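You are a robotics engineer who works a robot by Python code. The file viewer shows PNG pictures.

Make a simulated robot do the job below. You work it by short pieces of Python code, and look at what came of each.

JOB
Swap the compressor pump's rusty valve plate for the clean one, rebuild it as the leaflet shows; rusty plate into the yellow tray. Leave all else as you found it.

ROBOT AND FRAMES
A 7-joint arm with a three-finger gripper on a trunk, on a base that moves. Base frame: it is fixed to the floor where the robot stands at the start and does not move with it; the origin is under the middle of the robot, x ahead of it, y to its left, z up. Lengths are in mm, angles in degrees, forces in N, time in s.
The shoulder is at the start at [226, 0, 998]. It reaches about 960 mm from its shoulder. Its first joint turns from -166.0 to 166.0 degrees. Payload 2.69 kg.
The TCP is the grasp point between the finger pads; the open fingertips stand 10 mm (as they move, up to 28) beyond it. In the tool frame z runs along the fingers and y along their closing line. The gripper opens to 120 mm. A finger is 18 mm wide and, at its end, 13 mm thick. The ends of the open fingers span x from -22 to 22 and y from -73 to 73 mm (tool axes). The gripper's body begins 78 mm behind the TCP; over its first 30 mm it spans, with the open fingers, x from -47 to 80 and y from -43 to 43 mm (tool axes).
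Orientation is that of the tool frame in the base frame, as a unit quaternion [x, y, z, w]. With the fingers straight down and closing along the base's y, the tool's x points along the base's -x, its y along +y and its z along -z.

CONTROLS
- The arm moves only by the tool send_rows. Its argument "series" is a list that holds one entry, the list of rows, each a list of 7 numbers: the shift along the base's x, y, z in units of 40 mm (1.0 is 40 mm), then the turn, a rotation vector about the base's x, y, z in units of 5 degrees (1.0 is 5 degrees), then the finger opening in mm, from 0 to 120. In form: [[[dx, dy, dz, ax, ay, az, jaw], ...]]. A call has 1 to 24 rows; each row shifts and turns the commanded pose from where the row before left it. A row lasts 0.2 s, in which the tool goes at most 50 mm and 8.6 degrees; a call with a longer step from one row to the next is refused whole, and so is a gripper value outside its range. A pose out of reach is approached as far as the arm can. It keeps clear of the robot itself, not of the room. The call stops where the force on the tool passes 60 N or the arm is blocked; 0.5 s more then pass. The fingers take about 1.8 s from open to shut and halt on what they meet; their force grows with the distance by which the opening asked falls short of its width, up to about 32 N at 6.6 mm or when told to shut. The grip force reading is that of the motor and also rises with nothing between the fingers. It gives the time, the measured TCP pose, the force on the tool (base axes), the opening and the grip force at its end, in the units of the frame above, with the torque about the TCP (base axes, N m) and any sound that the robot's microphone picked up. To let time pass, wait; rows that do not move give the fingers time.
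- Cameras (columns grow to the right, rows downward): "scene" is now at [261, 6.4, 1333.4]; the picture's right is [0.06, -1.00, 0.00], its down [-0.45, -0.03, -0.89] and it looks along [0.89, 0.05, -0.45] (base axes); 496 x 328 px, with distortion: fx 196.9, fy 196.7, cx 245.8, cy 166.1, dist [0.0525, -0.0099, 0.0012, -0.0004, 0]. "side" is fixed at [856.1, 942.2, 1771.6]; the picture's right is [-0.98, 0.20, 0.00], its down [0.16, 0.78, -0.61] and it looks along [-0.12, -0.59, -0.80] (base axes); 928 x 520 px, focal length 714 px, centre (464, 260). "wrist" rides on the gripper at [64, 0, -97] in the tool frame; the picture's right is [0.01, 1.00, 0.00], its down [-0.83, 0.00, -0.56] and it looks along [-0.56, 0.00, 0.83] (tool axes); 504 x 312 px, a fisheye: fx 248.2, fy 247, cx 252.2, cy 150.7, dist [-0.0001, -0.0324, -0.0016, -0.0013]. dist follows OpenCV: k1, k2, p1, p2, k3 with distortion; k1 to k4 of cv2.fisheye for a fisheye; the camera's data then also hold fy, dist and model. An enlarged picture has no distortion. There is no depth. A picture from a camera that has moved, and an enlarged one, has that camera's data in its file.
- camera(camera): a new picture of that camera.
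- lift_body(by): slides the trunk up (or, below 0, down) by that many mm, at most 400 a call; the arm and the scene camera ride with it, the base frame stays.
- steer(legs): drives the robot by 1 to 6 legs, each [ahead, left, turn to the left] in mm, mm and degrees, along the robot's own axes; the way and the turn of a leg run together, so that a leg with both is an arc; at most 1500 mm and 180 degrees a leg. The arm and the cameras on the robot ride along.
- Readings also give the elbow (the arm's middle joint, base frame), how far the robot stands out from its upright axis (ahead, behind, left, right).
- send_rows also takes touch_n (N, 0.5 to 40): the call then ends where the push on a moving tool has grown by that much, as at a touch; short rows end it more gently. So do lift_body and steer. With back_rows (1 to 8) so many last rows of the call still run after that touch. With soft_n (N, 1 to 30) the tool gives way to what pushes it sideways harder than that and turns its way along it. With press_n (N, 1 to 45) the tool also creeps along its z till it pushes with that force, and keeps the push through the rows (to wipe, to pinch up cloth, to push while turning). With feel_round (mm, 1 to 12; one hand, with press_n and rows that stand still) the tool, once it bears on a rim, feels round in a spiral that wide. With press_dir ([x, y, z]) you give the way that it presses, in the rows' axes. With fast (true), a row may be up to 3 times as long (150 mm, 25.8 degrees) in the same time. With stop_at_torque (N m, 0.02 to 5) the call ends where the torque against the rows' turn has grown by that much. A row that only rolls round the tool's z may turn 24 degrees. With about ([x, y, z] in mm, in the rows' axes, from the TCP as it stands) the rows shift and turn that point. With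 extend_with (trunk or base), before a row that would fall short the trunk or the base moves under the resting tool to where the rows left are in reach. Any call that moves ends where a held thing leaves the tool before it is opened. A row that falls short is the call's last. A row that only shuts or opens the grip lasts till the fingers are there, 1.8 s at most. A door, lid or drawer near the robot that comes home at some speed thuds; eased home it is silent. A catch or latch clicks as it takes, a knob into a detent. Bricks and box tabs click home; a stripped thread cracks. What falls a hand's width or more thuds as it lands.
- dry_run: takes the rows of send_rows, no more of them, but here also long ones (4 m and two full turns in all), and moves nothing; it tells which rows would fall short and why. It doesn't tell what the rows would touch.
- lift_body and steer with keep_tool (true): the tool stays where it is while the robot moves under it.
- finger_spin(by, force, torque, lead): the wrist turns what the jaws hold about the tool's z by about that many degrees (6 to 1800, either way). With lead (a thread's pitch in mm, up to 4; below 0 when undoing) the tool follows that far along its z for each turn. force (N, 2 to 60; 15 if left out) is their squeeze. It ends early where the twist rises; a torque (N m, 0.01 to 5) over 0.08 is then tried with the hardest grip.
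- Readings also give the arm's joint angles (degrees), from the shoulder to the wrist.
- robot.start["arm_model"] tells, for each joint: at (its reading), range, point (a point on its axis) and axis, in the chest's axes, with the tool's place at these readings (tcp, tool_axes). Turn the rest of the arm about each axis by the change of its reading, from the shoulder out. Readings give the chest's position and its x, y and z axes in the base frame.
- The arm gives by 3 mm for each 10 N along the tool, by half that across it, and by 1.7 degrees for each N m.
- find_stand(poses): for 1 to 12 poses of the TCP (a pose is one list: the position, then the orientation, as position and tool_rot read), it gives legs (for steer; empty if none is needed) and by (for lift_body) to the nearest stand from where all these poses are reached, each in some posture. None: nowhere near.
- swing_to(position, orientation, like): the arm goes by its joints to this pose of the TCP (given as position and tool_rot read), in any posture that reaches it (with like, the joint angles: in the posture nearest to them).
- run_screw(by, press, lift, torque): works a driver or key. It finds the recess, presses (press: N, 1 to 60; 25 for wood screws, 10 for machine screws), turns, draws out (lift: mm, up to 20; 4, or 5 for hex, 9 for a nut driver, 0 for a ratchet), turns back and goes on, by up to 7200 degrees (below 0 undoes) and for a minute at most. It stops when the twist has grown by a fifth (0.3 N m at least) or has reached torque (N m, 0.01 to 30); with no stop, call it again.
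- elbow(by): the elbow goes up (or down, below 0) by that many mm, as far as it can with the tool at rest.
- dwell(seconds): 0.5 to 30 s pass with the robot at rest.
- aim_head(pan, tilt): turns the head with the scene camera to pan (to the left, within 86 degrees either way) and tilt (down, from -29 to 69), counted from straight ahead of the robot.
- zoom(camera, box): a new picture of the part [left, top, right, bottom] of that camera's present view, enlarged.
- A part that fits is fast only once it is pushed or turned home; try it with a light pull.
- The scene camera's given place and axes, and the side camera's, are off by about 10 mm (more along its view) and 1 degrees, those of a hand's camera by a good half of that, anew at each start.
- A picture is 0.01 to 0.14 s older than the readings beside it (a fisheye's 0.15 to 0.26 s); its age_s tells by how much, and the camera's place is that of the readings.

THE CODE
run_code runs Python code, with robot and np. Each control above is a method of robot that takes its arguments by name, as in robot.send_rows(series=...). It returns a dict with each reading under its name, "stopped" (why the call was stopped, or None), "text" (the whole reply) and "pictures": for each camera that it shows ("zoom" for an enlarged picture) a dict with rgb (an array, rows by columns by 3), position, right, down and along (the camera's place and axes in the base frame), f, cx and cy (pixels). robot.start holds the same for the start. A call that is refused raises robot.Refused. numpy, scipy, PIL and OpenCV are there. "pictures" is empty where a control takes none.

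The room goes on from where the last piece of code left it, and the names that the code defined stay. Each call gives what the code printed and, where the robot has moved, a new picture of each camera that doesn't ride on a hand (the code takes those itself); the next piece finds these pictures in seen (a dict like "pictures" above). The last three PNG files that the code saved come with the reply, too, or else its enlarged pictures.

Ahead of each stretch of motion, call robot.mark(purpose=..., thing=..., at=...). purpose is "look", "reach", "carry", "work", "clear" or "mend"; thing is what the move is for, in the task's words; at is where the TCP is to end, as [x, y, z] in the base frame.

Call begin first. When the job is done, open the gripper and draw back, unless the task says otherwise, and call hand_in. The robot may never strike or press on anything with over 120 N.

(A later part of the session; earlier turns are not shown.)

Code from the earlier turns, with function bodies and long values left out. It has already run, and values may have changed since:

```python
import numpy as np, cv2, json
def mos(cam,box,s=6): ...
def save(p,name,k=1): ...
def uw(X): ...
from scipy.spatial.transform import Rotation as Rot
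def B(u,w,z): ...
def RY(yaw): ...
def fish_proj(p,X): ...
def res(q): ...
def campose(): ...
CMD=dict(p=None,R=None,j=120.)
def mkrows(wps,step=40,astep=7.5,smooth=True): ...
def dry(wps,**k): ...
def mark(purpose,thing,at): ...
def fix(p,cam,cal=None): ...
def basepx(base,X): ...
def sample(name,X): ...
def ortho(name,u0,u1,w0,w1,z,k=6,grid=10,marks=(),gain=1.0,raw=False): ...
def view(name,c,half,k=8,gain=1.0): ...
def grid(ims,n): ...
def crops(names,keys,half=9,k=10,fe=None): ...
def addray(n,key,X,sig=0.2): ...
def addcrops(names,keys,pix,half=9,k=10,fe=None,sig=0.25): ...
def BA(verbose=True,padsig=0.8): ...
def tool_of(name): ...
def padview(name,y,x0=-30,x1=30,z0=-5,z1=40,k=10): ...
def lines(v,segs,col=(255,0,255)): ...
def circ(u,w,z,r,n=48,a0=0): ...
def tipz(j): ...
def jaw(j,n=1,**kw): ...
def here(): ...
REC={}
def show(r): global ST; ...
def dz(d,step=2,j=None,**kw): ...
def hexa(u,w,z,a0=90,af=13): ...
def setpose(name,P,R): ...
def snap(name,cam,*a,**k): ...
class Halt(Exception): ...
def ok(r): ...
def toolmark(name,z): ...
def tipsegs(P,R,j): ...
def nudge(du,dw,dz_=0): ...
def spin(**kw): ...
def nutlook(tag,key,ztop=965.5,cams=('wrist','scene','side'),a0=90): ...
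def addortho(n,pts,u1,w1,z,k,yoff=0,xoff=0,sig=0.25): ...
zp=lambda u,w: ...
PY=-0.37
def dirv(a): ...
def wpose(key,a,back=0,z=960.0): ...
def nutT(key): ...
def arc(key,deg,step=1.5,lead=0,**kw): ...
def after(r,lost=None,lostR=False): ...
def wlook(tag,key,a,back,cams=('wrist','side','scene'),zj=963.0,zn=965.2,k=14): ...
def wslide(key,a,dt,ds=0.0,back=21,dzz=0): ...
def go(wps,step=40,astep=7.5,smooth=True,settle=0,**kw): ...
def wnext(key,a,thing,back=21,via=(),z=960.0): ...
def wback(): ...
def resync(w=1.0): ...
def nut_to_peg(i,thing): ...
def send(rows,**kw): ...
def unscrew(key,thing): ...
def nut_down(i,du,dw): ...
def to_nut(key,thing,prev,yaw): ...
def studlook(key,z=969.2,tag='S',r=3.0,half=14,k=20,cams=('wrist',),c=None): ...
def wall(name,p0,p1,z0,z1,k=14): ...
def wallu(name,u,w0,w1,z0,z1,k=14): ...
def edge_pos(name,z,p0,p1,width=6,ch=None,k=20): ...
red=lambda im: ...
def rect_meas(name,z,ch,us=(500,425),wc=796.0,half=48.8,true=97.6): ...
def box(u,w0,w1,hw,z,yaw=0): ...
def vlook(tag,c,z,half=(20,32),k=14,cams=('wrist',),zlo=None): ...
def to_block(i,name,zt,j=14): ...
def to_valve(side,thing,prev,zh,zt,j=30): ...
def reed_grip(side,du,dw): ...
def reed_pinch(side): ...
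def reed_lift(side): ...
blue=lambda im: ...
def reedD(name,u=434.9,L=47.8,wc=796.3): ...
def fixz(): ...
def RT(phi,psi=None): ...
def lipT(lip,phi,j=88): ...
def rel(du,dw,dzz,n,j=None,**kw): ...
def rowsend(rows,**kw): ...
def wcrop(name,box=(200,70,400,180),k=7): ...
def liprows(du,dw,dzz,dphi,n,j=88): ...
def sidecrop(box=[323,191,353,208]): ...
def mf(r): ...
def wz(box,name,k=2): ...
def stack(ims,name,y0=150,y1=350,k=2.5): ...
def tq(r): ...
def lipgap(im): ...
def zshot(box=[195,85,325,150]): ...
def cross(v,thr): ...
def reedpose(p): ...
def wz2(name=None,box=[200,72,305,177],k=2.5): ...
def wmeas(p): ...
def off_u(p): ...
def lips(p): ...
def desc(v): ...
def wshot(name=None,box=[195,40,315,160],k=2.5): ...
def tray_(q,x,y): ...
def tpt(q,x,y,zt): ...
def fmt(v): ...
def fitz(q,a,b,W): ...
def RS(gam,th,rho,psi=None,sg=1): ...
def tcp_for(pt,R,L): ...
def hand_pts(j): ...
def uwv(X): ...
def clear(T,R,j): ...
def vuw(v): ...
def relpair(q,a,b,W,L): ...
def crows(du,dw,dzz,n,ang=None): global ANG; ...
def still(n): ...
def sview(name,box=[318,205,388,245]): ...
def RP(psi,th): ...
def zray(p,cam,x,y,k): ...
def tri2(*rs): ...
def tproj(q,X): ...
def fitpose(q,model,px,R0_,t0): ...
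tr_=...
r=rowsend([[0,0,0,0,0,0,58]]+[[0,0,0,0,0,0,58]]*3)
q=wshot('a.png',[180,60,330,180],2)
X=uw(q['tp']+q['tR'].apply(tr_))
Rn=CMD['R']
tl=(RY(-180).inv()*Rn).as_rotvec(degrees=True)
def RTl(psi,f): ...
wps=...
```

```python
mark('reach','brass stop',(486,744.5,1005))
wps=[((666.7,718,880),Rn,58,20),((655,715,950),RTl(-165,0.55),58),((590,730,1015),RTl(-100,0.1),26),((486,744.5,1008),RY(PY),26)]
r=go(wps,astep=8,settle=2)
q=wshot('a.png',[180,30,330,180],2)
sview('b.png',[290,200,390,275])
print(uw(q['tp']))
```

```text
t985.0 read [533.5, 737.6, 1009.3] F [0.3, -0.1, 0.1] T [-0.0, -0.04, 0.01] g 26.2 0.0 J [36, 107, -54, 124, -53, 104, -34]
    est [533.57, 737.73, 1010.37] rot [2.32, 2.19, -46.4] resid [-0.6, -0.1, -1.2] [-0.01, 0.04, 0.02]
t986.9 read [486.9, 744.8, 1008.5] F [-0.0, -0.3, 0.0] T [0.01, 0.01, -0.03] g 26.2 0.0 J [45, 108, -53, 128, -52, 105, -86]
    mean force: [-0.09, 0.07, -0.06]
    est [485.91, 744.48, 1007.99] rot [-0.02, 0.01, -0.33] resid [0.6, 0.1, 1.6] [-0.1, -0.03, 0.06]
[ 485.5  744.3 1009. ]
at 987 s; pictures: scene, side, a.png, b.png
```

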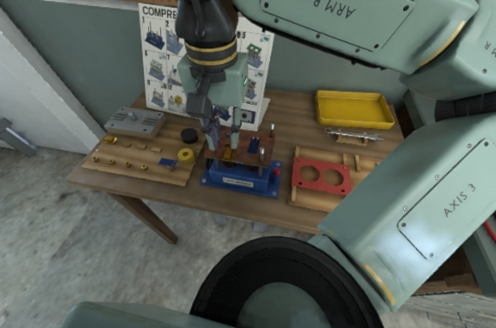

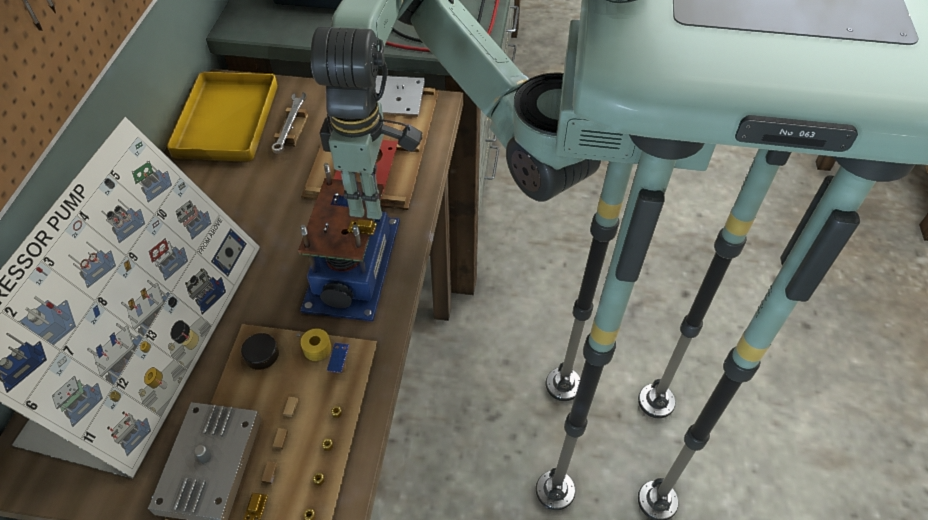

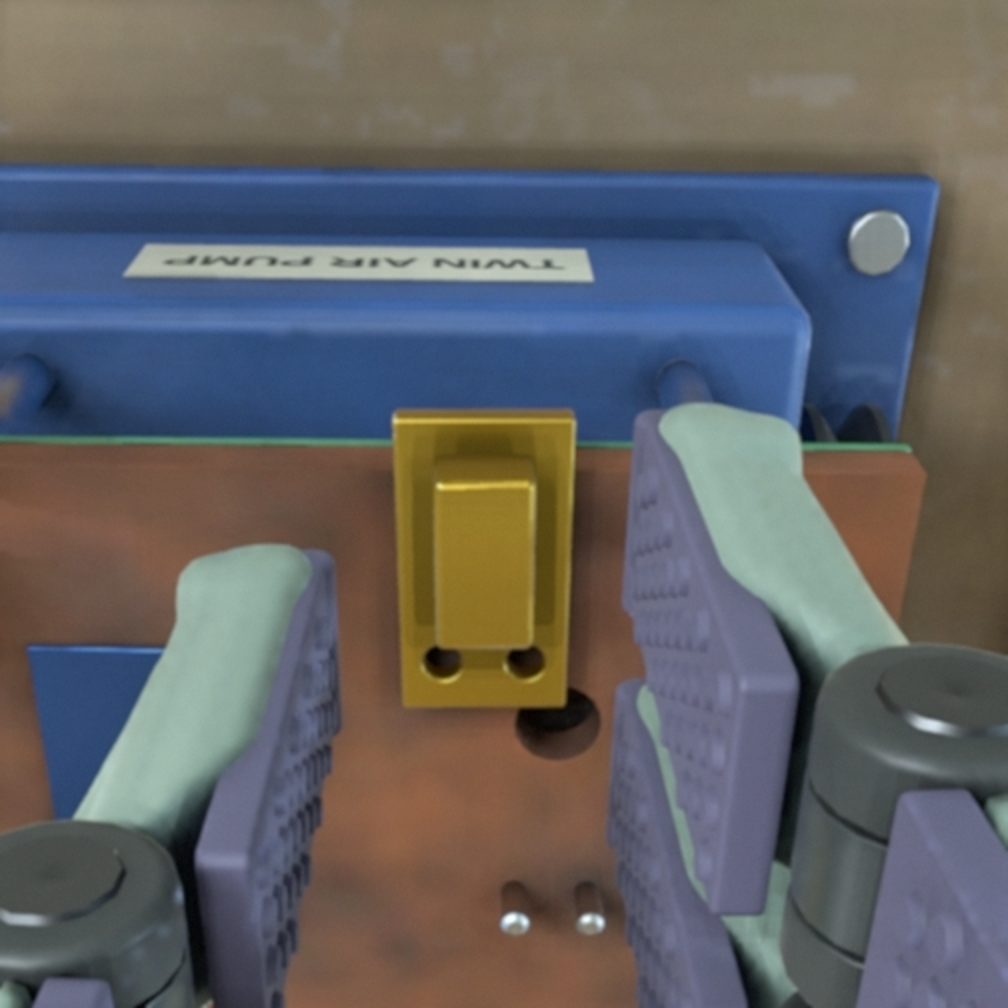

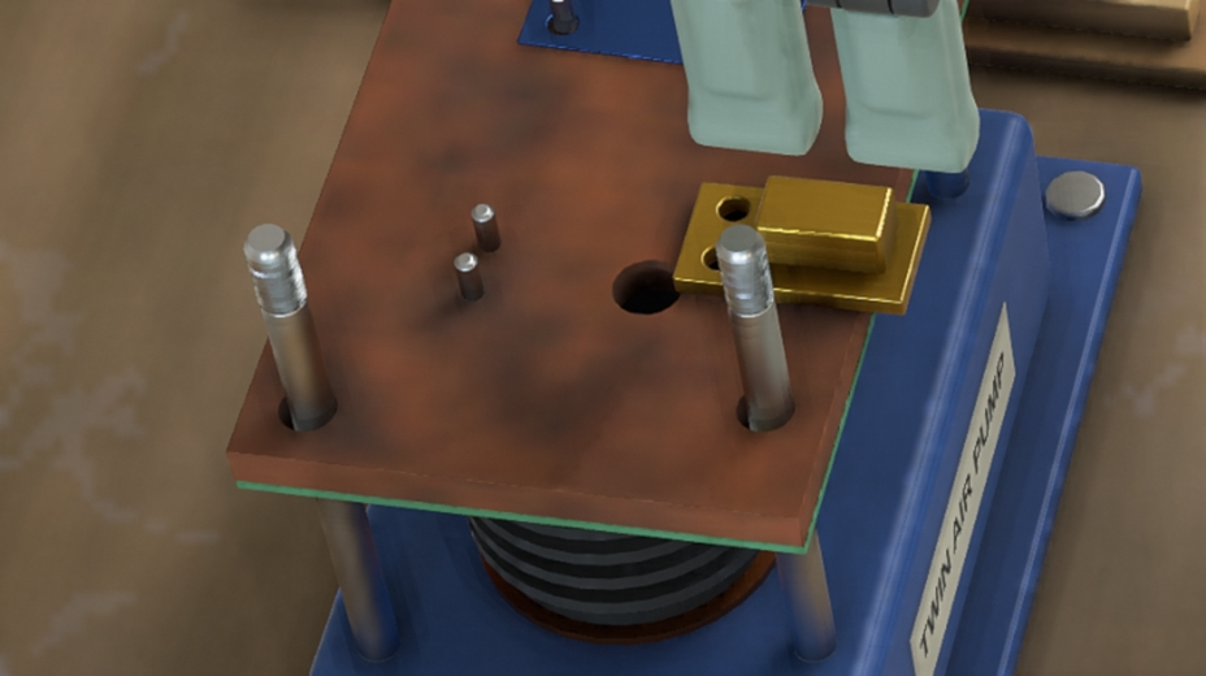

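```python
def wpt(q,x,y,z):
    o,d=tray_(q,x,y); O=uw(q['tp']+q['tR'].apply(o)); D=vuw(q['tR'].apply(d)); return O+D*(z-O[2])/D[2]
for n,(x,y,z) in dict(f1=(393,420,929.3),f2=(577,420,929.3),r1=(402,707,929.3),r2=(566,707,929.3),reed=(28,648,925.8),reedb=(160,650,925.8),reedc=(54,818,925.8),p1=(515,923,935.3),p2=(591,923,935.3),pl=(926,472,925.3),pl2=(20,457,925.3)).items(): print(n,fmt(wpt(q,x,y,z)))
print(fitz(q,(393,420),(577,420),22),fitz(q,(402,707),(566,707),22))
```

```text
f1 [475.69, 741.31, 929.30]
f2 [497.78, 741.33, 929.30]
r1 [475.67, 780.87, 929.30]
r2 [497.84, 780.94, 929.30]
reed [425.71, 773.62, 925.80]
reedb [443.30, 773.97, 925.80]
reedc [424.78, 801.10, 925.80]
p1 [491.26, 813.26, 935.30]
p2 [502.23, 813.33, 935.30]
pl [542.30, 749.42, 925.30]
pl2 [429.06, 747.33, 925.30]
78.99617125678746 78.4198067422046
at 987 s; pictures: none, as the robot has not moved
```

```python
mark('reach','brass stop',(486.3,747.3,956))
r=go([((486.3,747.3,964),RY(PY),26.5)],step=20,settle=3)
q=wshot('a.png',[195,40,315,160],2)
print(uw(q['tp']))
```

```text
t988.6 read [486.5, 748.0, 963.8] F [0.4, -0.6, -0.6] T [0.0, 0.01, 0.0] g 26.2 0.0 J [45, 105, -58, 132, -57, 102, -86]
    mean force: [-0.03, -0.31, -0.43]
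    est [486.2, 747.62, 963.81] rot [-0.02, -0.01, -0.38] resid [-0.2, 0.7, -0.4] [-0.06, -0.05, -0.04]
[485.7 747.9 963.4]
at 989 s; pictures: scene, side, a.png
```

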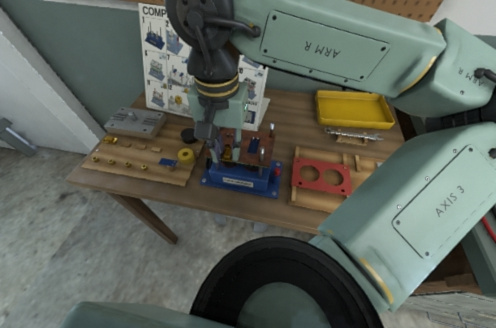

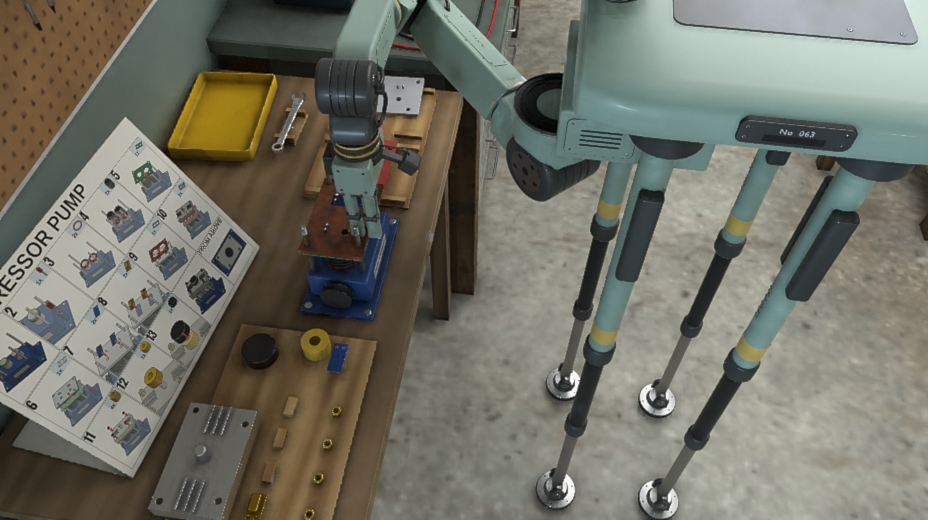

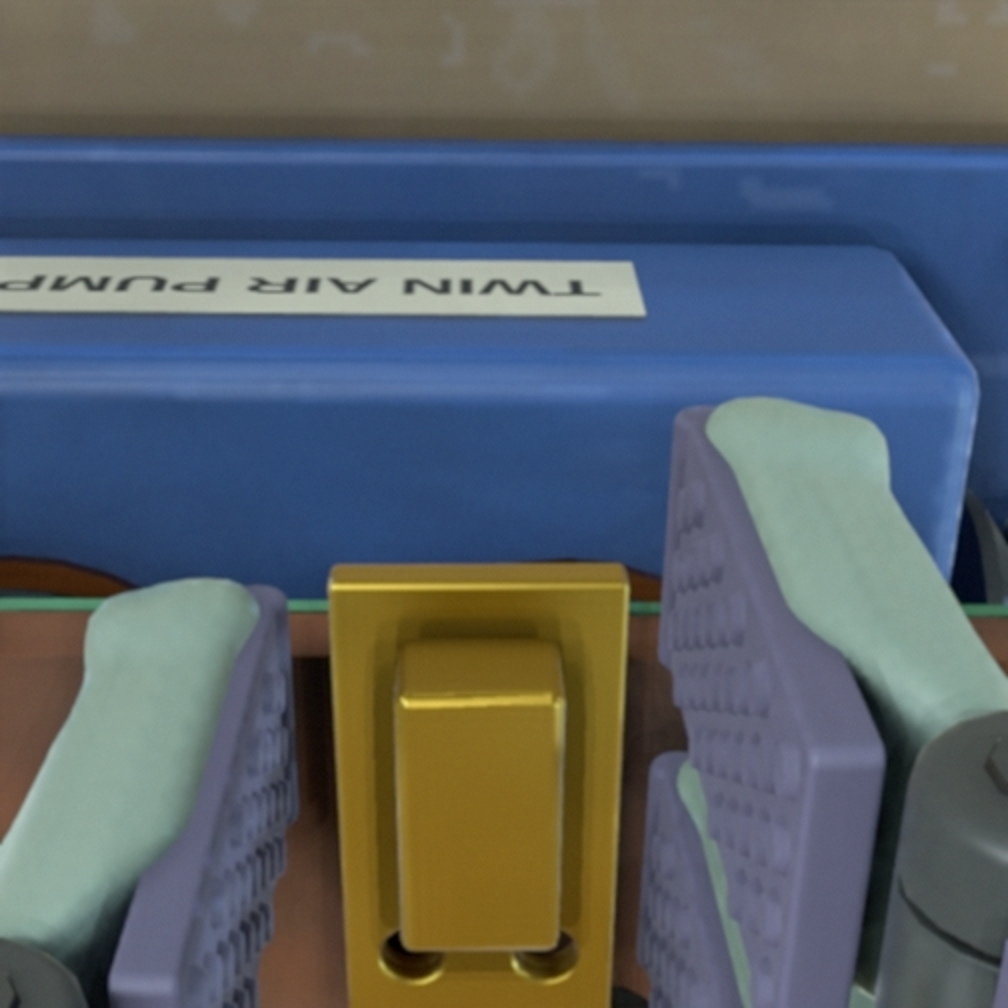

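```python
z=fitz(q,(329,587),(630,587),22); print(z,fmt(tpt(q,329,587,z)),fmt(tpt(q,630,587,z)))
r=rowsend(rel(0,0,-5,2,26.5)+rel(0,0,-6,8,26.5),touch_n=2)
r=rowsend([[0,0,0,0,0,0,26.5]]*3); print(mf(r))
q=wshot('a.png',[195,80,315,200],2)
```

```text
35.152667124843894 [5.73, -10.61, 35.15] [5.80, 11.39, 35.15]
t 991.0 [486.1 746.6 955.4] F(u,w,z) [-0.5 -0.8  1. ] T [-0.02, 0.02, -0.05] g 26.2 0.2 stopped in row 9: the force on the tool changed by as much as was asked; the commanded pose now lies on the row's line, as far along as the tool got
t 991.6 [486.1 746.6 955.4] F(u,w,z) [-1.6  0.1 -0.3] T [0.04, -0.02, -0.06] g 26.2 0.0 None
[-0.9 -0.   0.1]
at 992 s; pictures: scene, side, a.png
```

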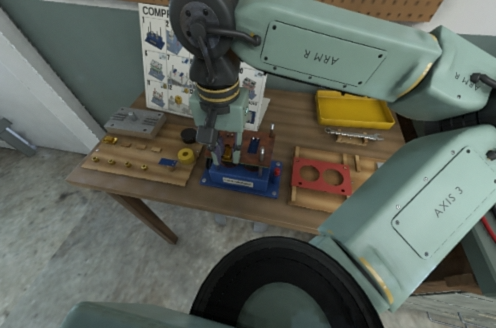

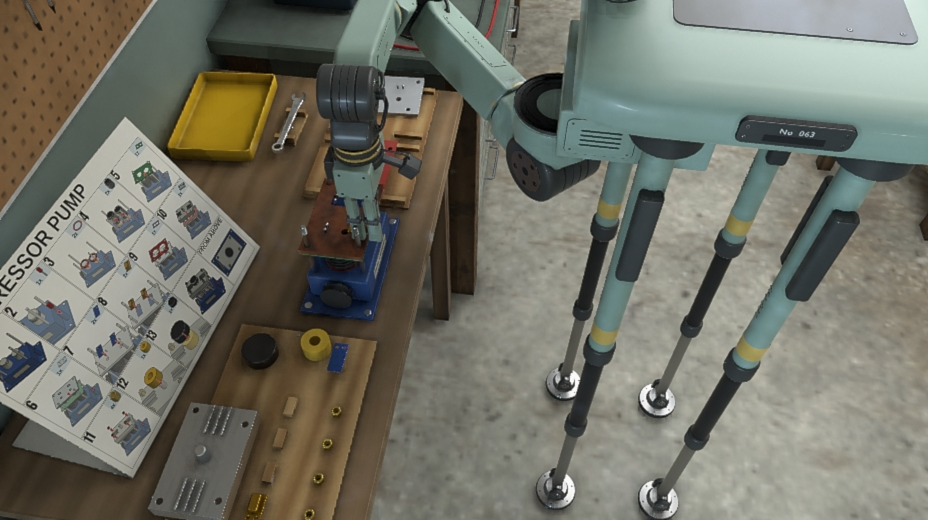

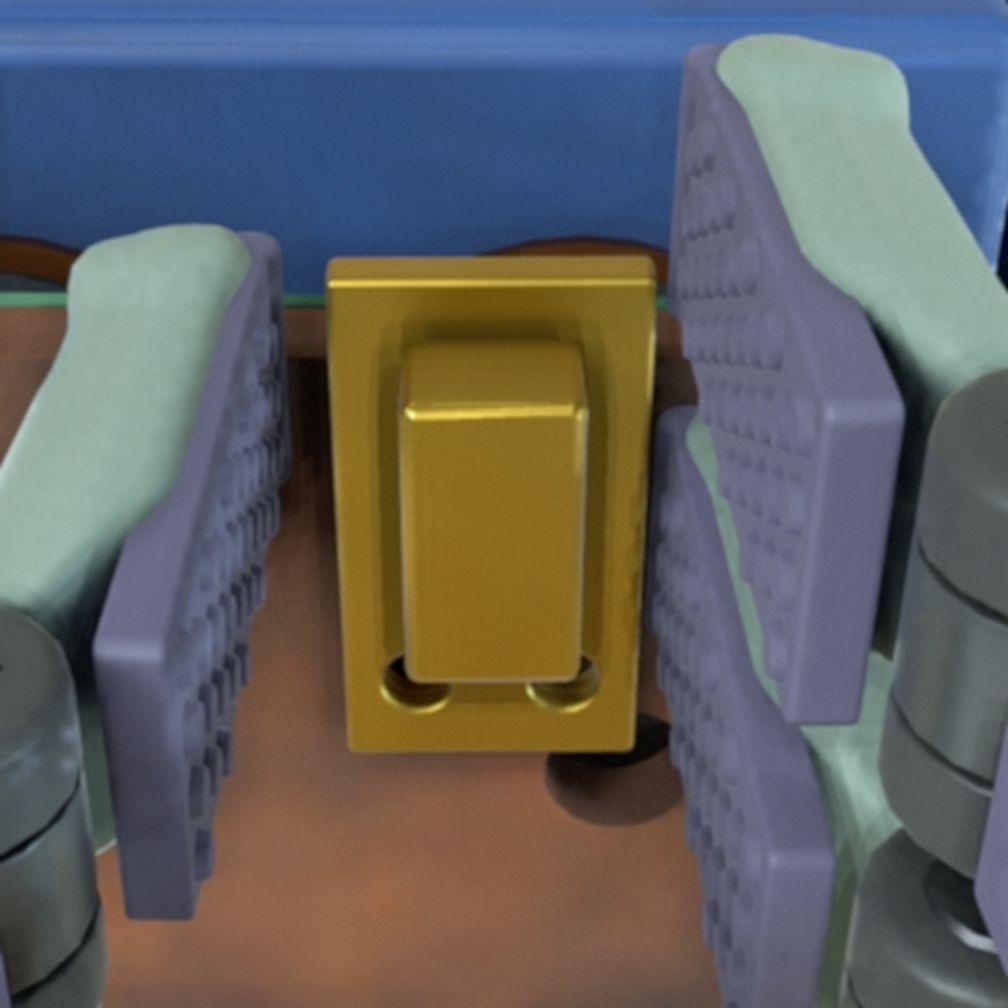

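```python
z=fitz(q,(326,284),(657,284),22); print(z,fmt(tpt(q,326,284,z)),fmt(tpt(q,657,284,z)))
z=fitz(q,(348,750),(636,750),22); print(z,fmt(tpt(q,348,750,z)),fmt(tpt(q,636,750,z)))
r=rowsend([[0,0,0,0,0,0,14]]*4); print(mf(r))
q=wshot('a.png',[195,80,315,200],2)
```

```text
27.10949795645986 [5.63, -9.93, 27.11] [5.71, 12.07, 27.11]
25.1333095829213 [-32.26, -9.48, 25.13] [-32.26, 12.52, 25.13]
t 993.0 [486.6 746.8 955.5] F(u,w,z) [-0.3 -0.3  0.9] T [0.02, 0.0, 0.0] g 22.1 31.2 None
[-0.1 -0.   0.3]
at 993 s; pictures: scene, side, a.png
```

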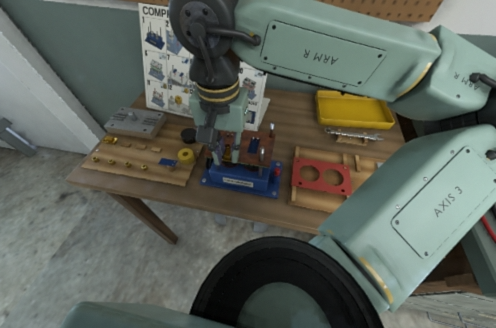

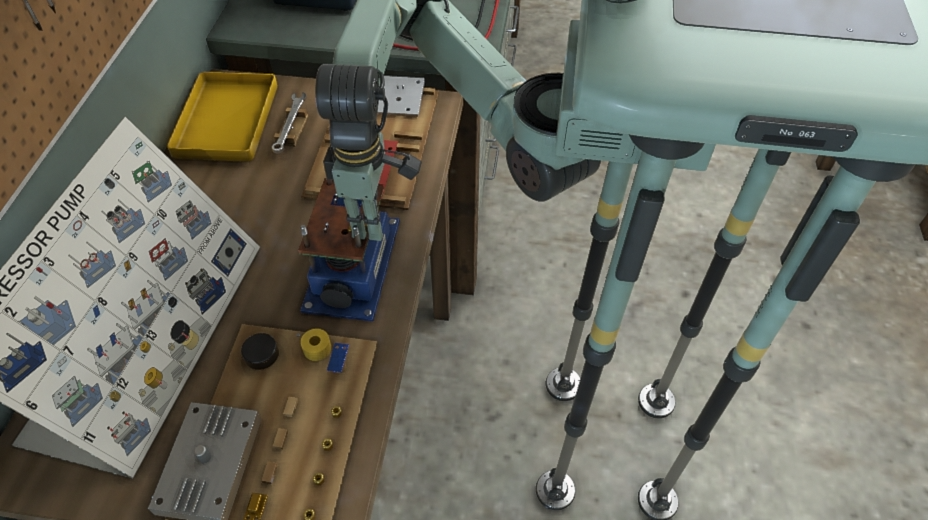

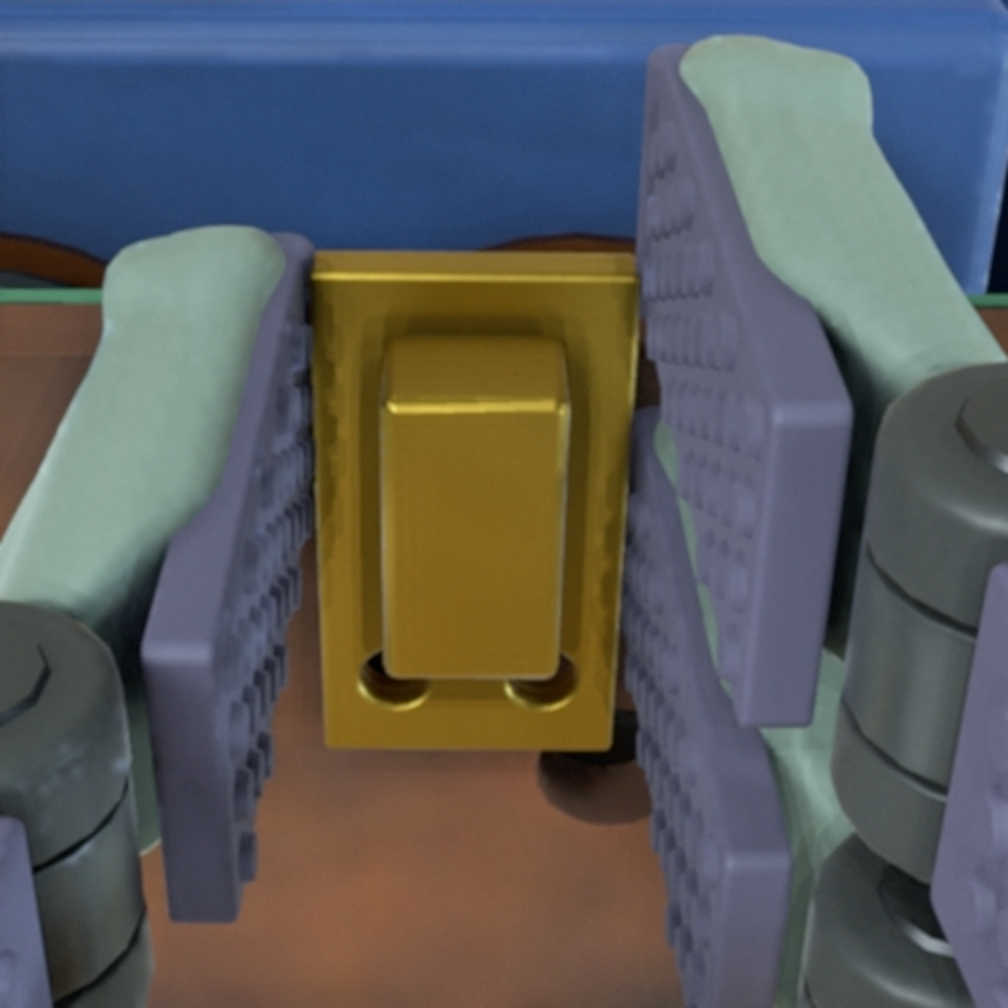

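```python
print(fmt(tpt(q,324,748,26.6)),fmt(tpt(q,612,748,26.6)),fmt(tpt(q,312,279,26.6)),fmt(tpt(q,640,279,26.6)))
TOOL=dict(L=np.array([-33.8,-11.0,30.6]),psi=PY,sg=-1,j=14); ANG=[0,0,0]
def corner(r=None):
    tp,tR=campose(); return uw(tp+tR.apply(TOOL['L']))
c=corner(); print('corner',c)
tgt=np.array([435.6,769.5,928.0])
for a in ([5,3,2.5],[5,3,-21],[-11,0,-21]):
    R=RS(*a,psi=PY,sg=-1)
    for pt in ((435.6,769.5,925.3),(435.6,777.5,942.8)):
        T=tcp_for(pt,R,TOOL['L']); print(a,pt,np.round(T,1),clear(T,R,22))
```

```text
[-33.23, -11.43, 26.60] [-33.23, 10.82, 26.60] [6.23, -10.80, 26.60] [6.30, 10.87, 26.60]
corner [474.6 781.3 924. ]
[5, 3, 2.5] (435.6, 769.5, 925.3) [442.6 736.7 958.1] (5.4, 1.6)
[5, 3, 2.5] (435.6, 777.5, 942.8) [442.6 744.7 975.6] (3.4, 18.3)
[5, 3, -21] (435.6, 769.5, 925.3) [454.1 735.4 951.7] (10.7, -12.0)
[5, 3, -21] (435.6, 777.5, 942.8) [454.1 743.4 969.2] (5.5, 5.5)
[-11, 0, -21] (435.6, 769.5, 925.3) [463.1 740.5 949.9] (17.8, -12.6)
[-11, 0, -21] (435.6, 777.5, 942.8) [463.1 748.5 967.4] (13.2, 4.9)
at 993 s; pictures: none, as the robot has not moved
```

```python
TOOL['L']=np.array([-33.4,-11.2,30.6])
mark('work','right reed',(442.6,736.7,960))
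c=corner()
rows=crows(-1,-2,3,2)+crows(-10,-7,1.5,2,ang=(1.5,1,1))+crows(435.6-c[0]+11,769.5-c[1]+9,-1.5,5,ang=(5,3,2.5))+still(3)
r=rowsend(rows); print(mf(r)); print('corner',corner())
q=wshot('a.png',[195,100,315,220],2)
sview('b.png',[315,180,395,240])
```

```text
t 995.5 [443.3 736.1 958.8] F(u,w,z) [-0.2  0.5 -0.7] T [-0.04, 0.0, 0.0] g 22.1 30.8 None
[-0.3  0.1 -0.5]
corner [435.  769.3 927.5]
at 996 s; pictures: scene, side, a.png, b.png
```

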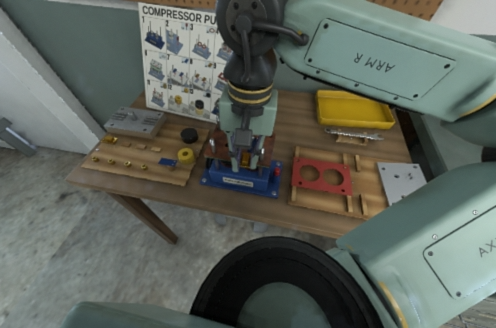

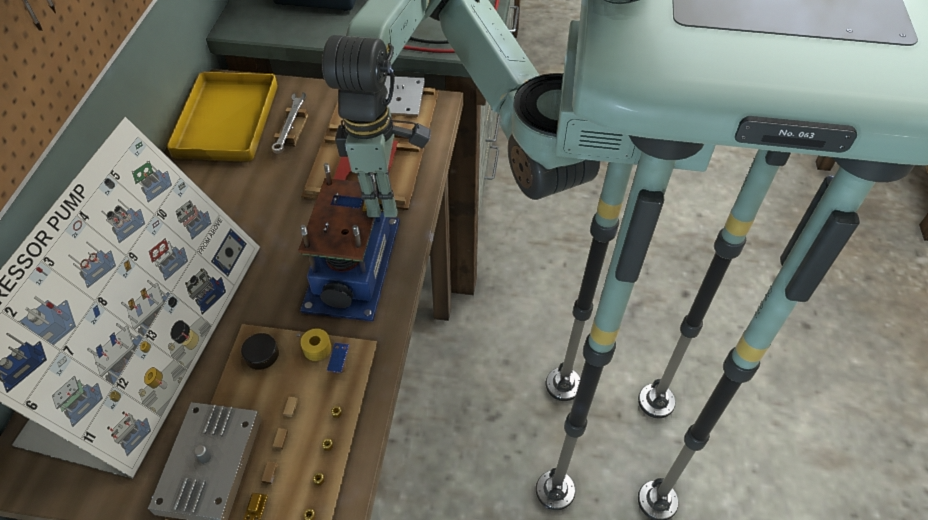

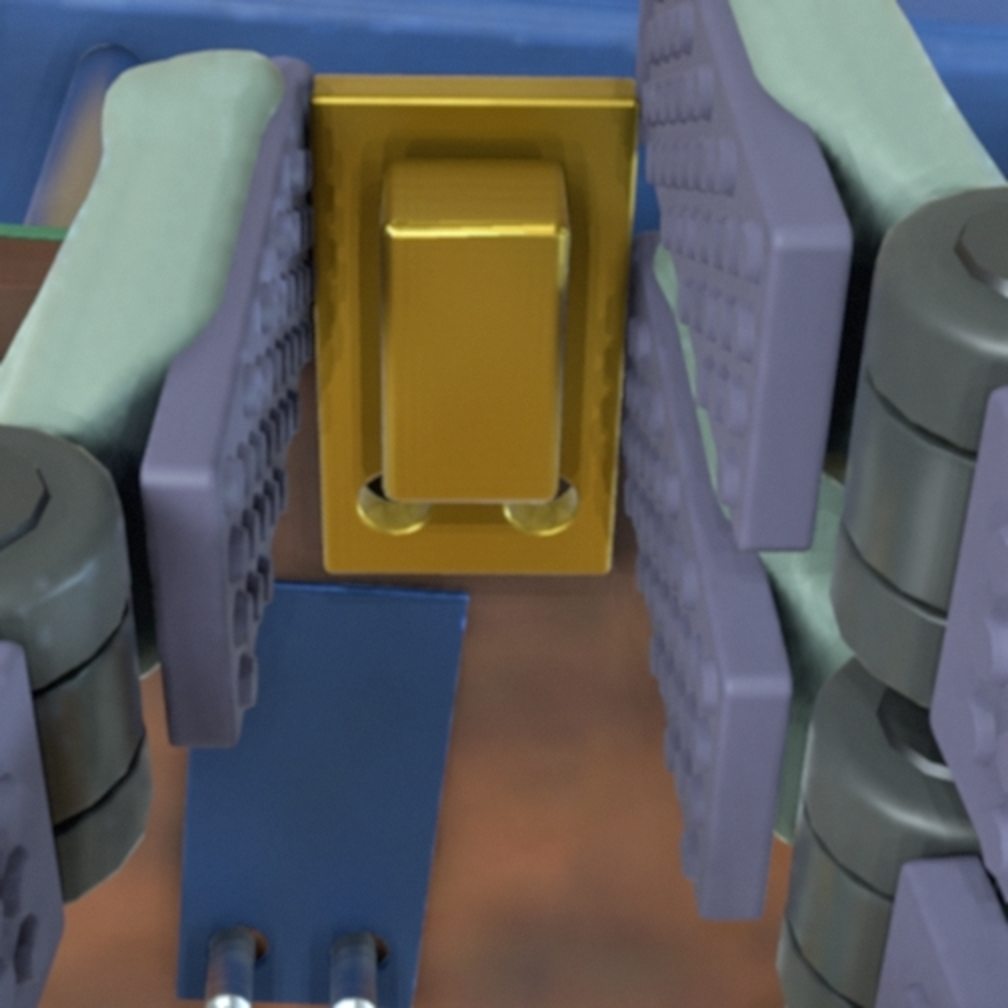

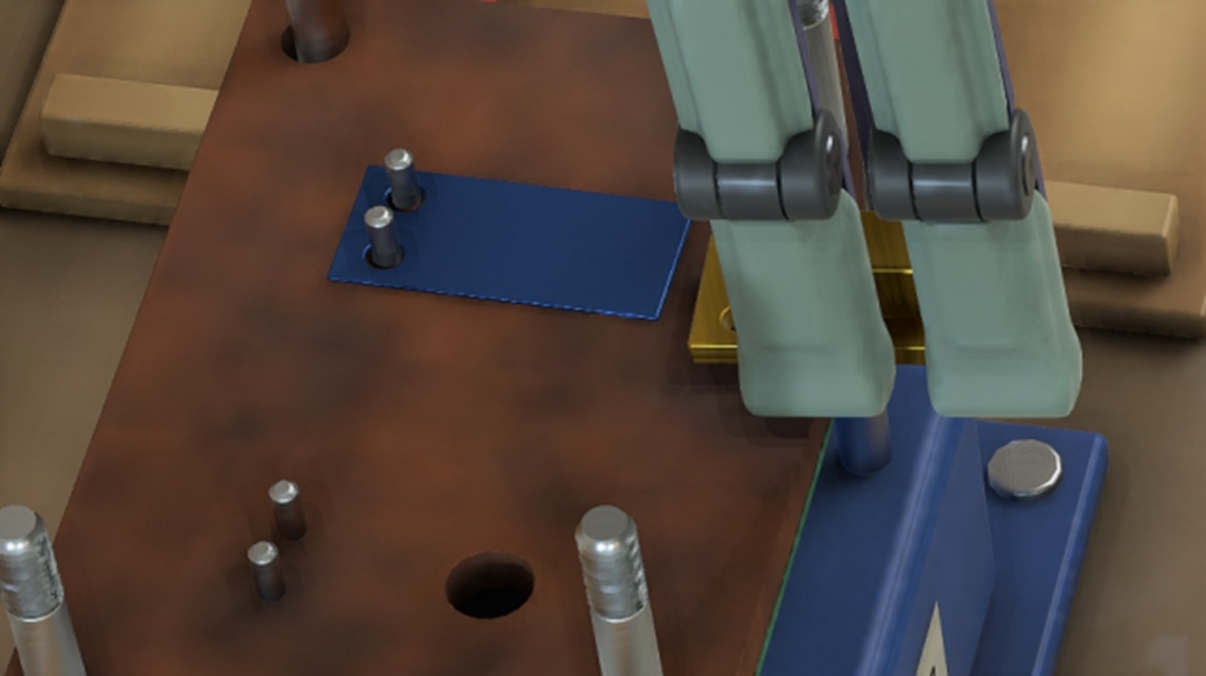

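```python
print(fmt(wpt(q,468,595,925.6)),fmt(wpt(q,277,583,925.6)),fmt(wpt(q,178,996,925.6)))
r=rowsend(crows(0,1.5,-2,3)+crows(0,0,-3.5,7),touch_n=2)
r=rowsend(still(3)); print(mf(r)); print('corner',corner())
q=wshot('a.png',[195,100,315,220],2)
sview('b.png',[330,185,380,222])
```

```text
[446.57, 775.17, 925.60] [431.02, 774.77, 925.60] [423.70, 822.14, 925.60]
t 997.5 [443.6 739.4 957.9] F(u,w,z) [-0.8  0.8  0.8] T [-0.04, 0.0, -0.04] g 22.1 31.4 stopped in row 7: the force on the tool changed by as much as was asked; the commanded pose now lies on the row's line, as far along as the tool got
t 998.2 [443.6 739.4 957.9] F(u,w,z) [-0.1 -0.6  0.5] T [-0.01, -0.01, -0.02] g 22.1 30.7 None
[-0.  -0.2  0. ]
corner [436.3 771.4 925. ]
at 998 s; pictures: scene, side, a.png, b.png
```

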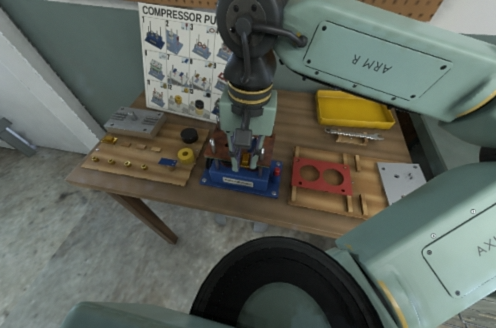

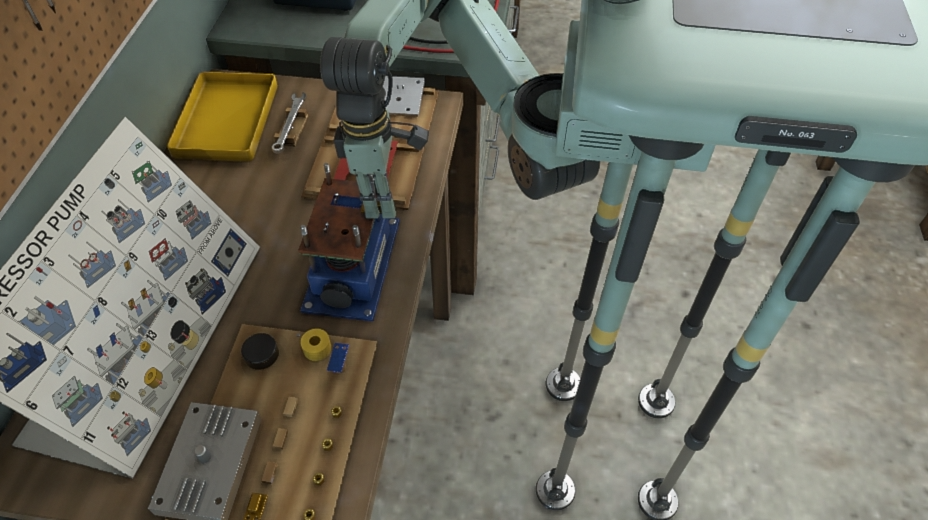

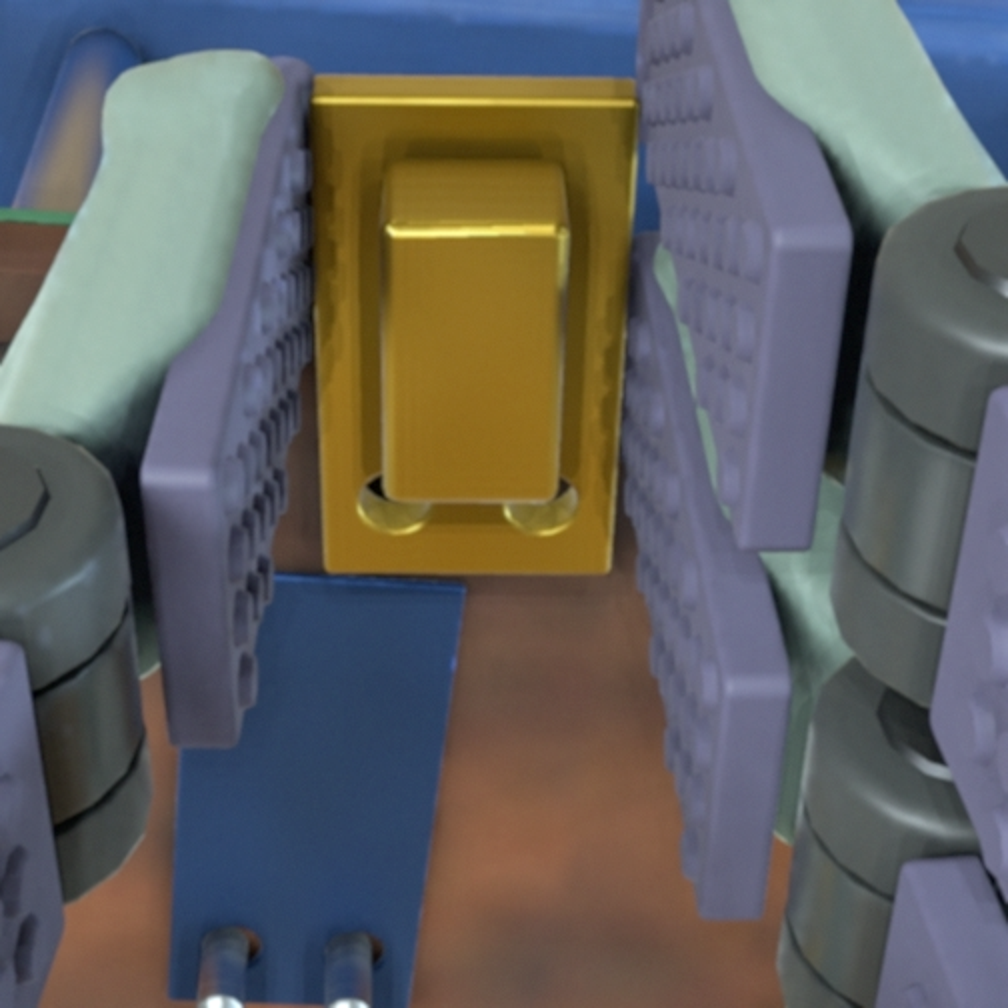

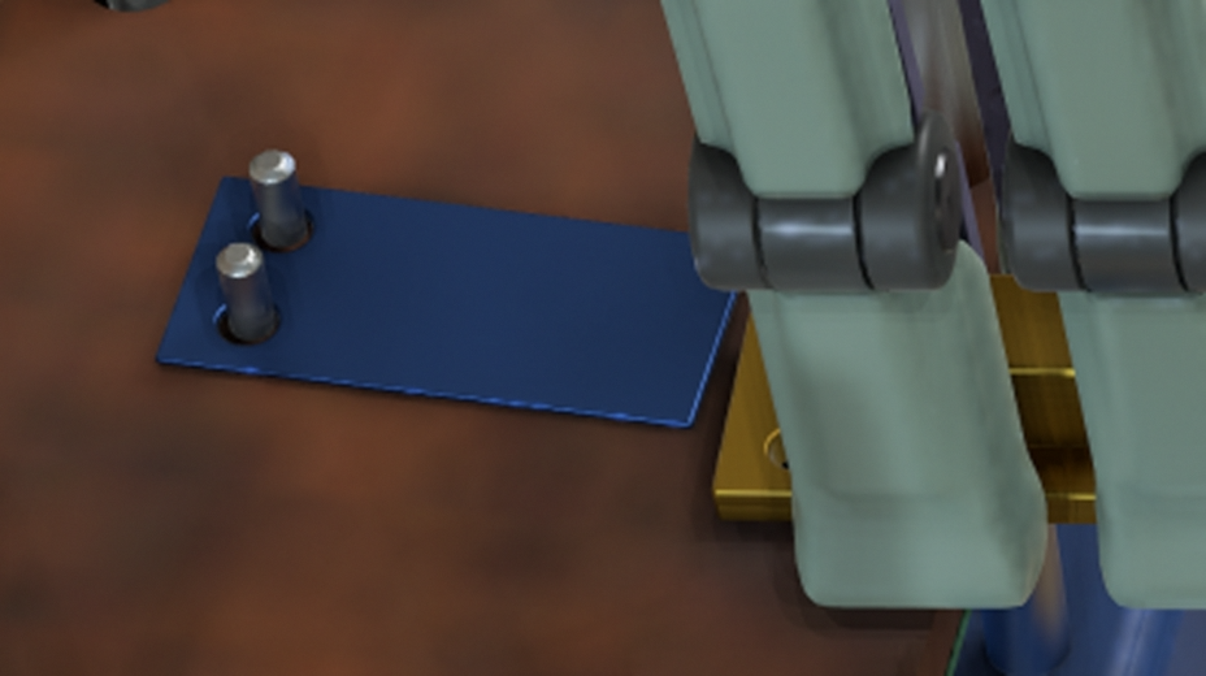

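```python
r=rowsend(crows(-0.5,1,-0.6,2)+crows(0,9,-0.2,12),touch_n=5.5)
r=rowsend(still(4)); print(mf(r)); print('corner',corner())
q=wshot('a.png',[195,100,315,220],2)
sview('b.png',[330,185,380,222])
```

```text
t 1000.6 [442.2 741.6 956.4] F(u,w,z) [-0.1 -1.8  3.5] T [-0.05, -0.04, -0.06] g 22.1 31.8 stopped in row 9: the force on the tool changed by as much as was asked; the commanded pose now lies on the row's line, as far along as the tool got
t 1001.4 [442.2 741.6 956.4] F(u,w,z) [-0.2 -1.7  2.1] T [-0.11, -0.03, 0.03] g 22.1 31.1 None
[-0.5 -1.1  2.9]
corner [434.2 774.3 923.2]
at 1001 s; pictures: scene, side, a.png, b.png
```

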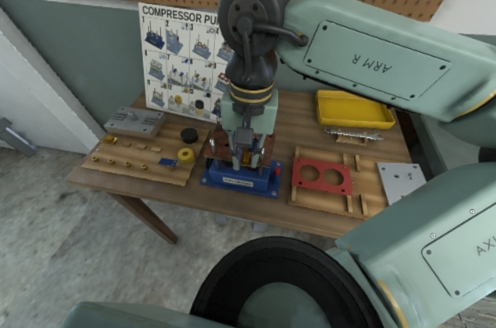

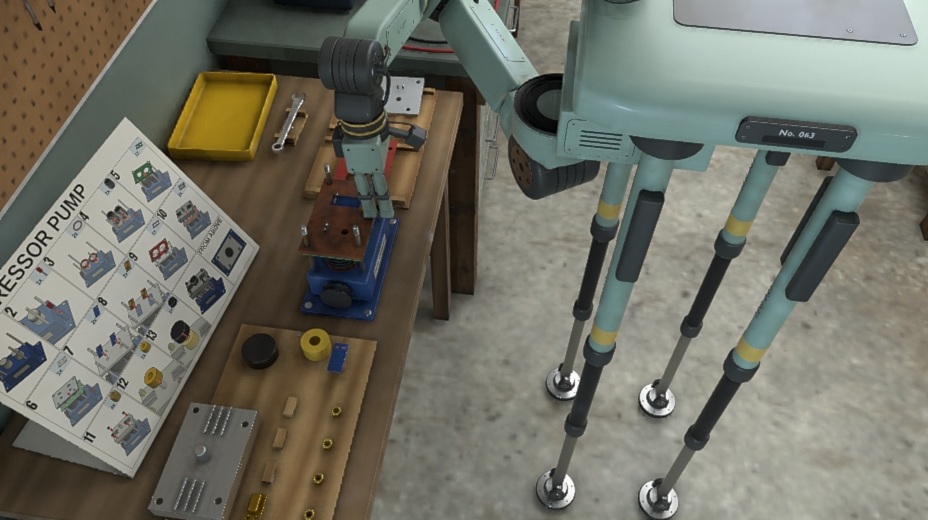

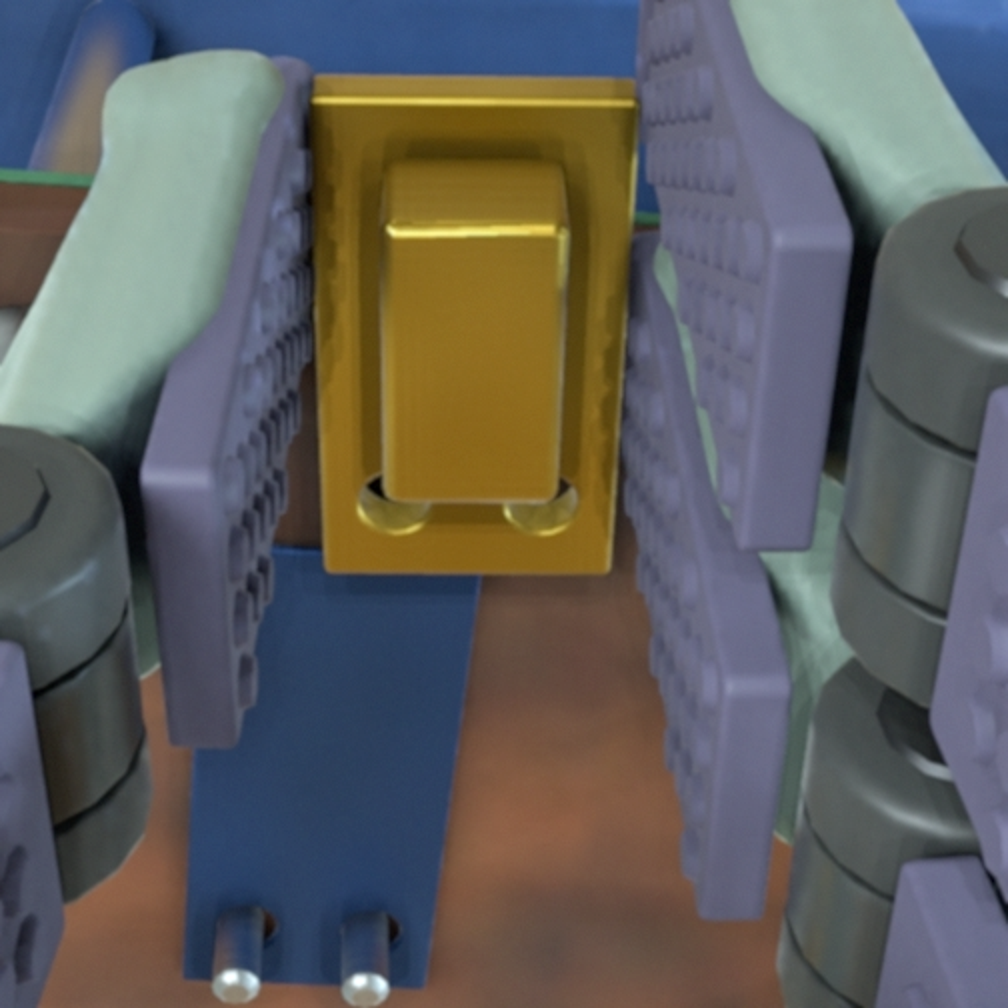

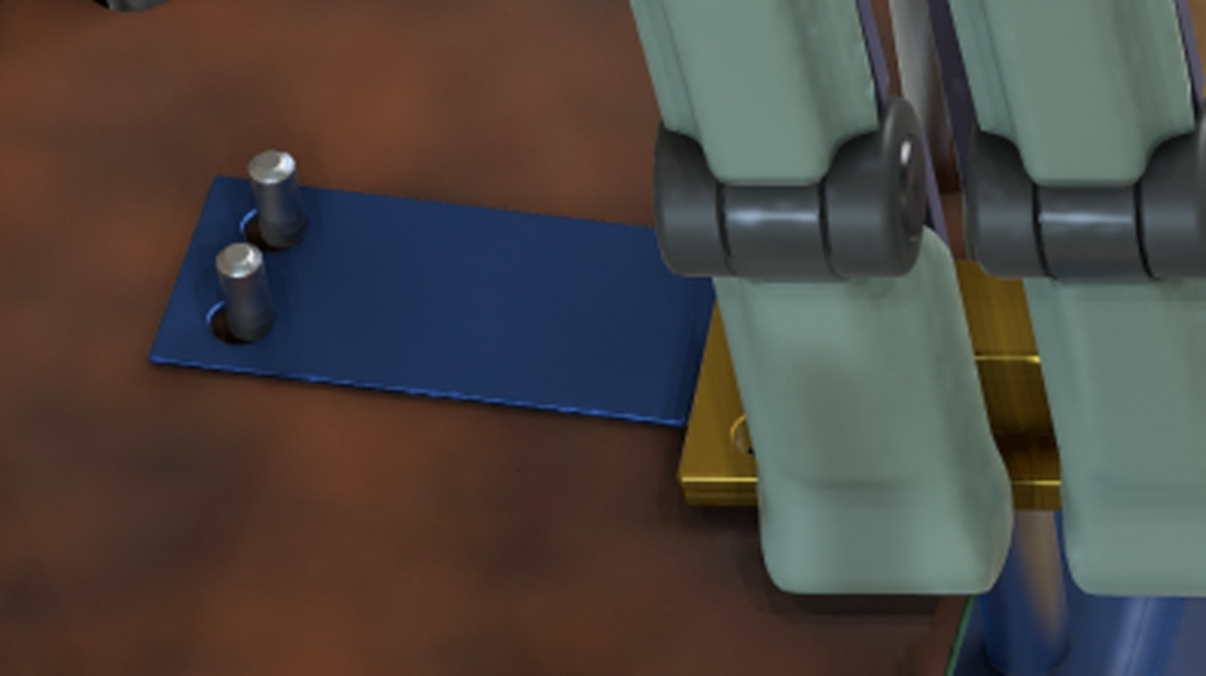

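```python
r=rowsend(crows(0,3.5,0,5)+still(4)); print(mf(r)); print('corner',corner())
q=wshot('a.png',[195,100,315,220],2)
```

```text
t 1003.3 [441.9 742.3 957. ] F(u,w,z) [ 0.8 -9.2  4.1] T [0.02, 0.15, -0.06] g 22.1 31.7 None
[ 0.1 -9.1  3.6]
corner [436.2 773.9 924.4]
at 1003 s; pictures: scene, side, a.png
```

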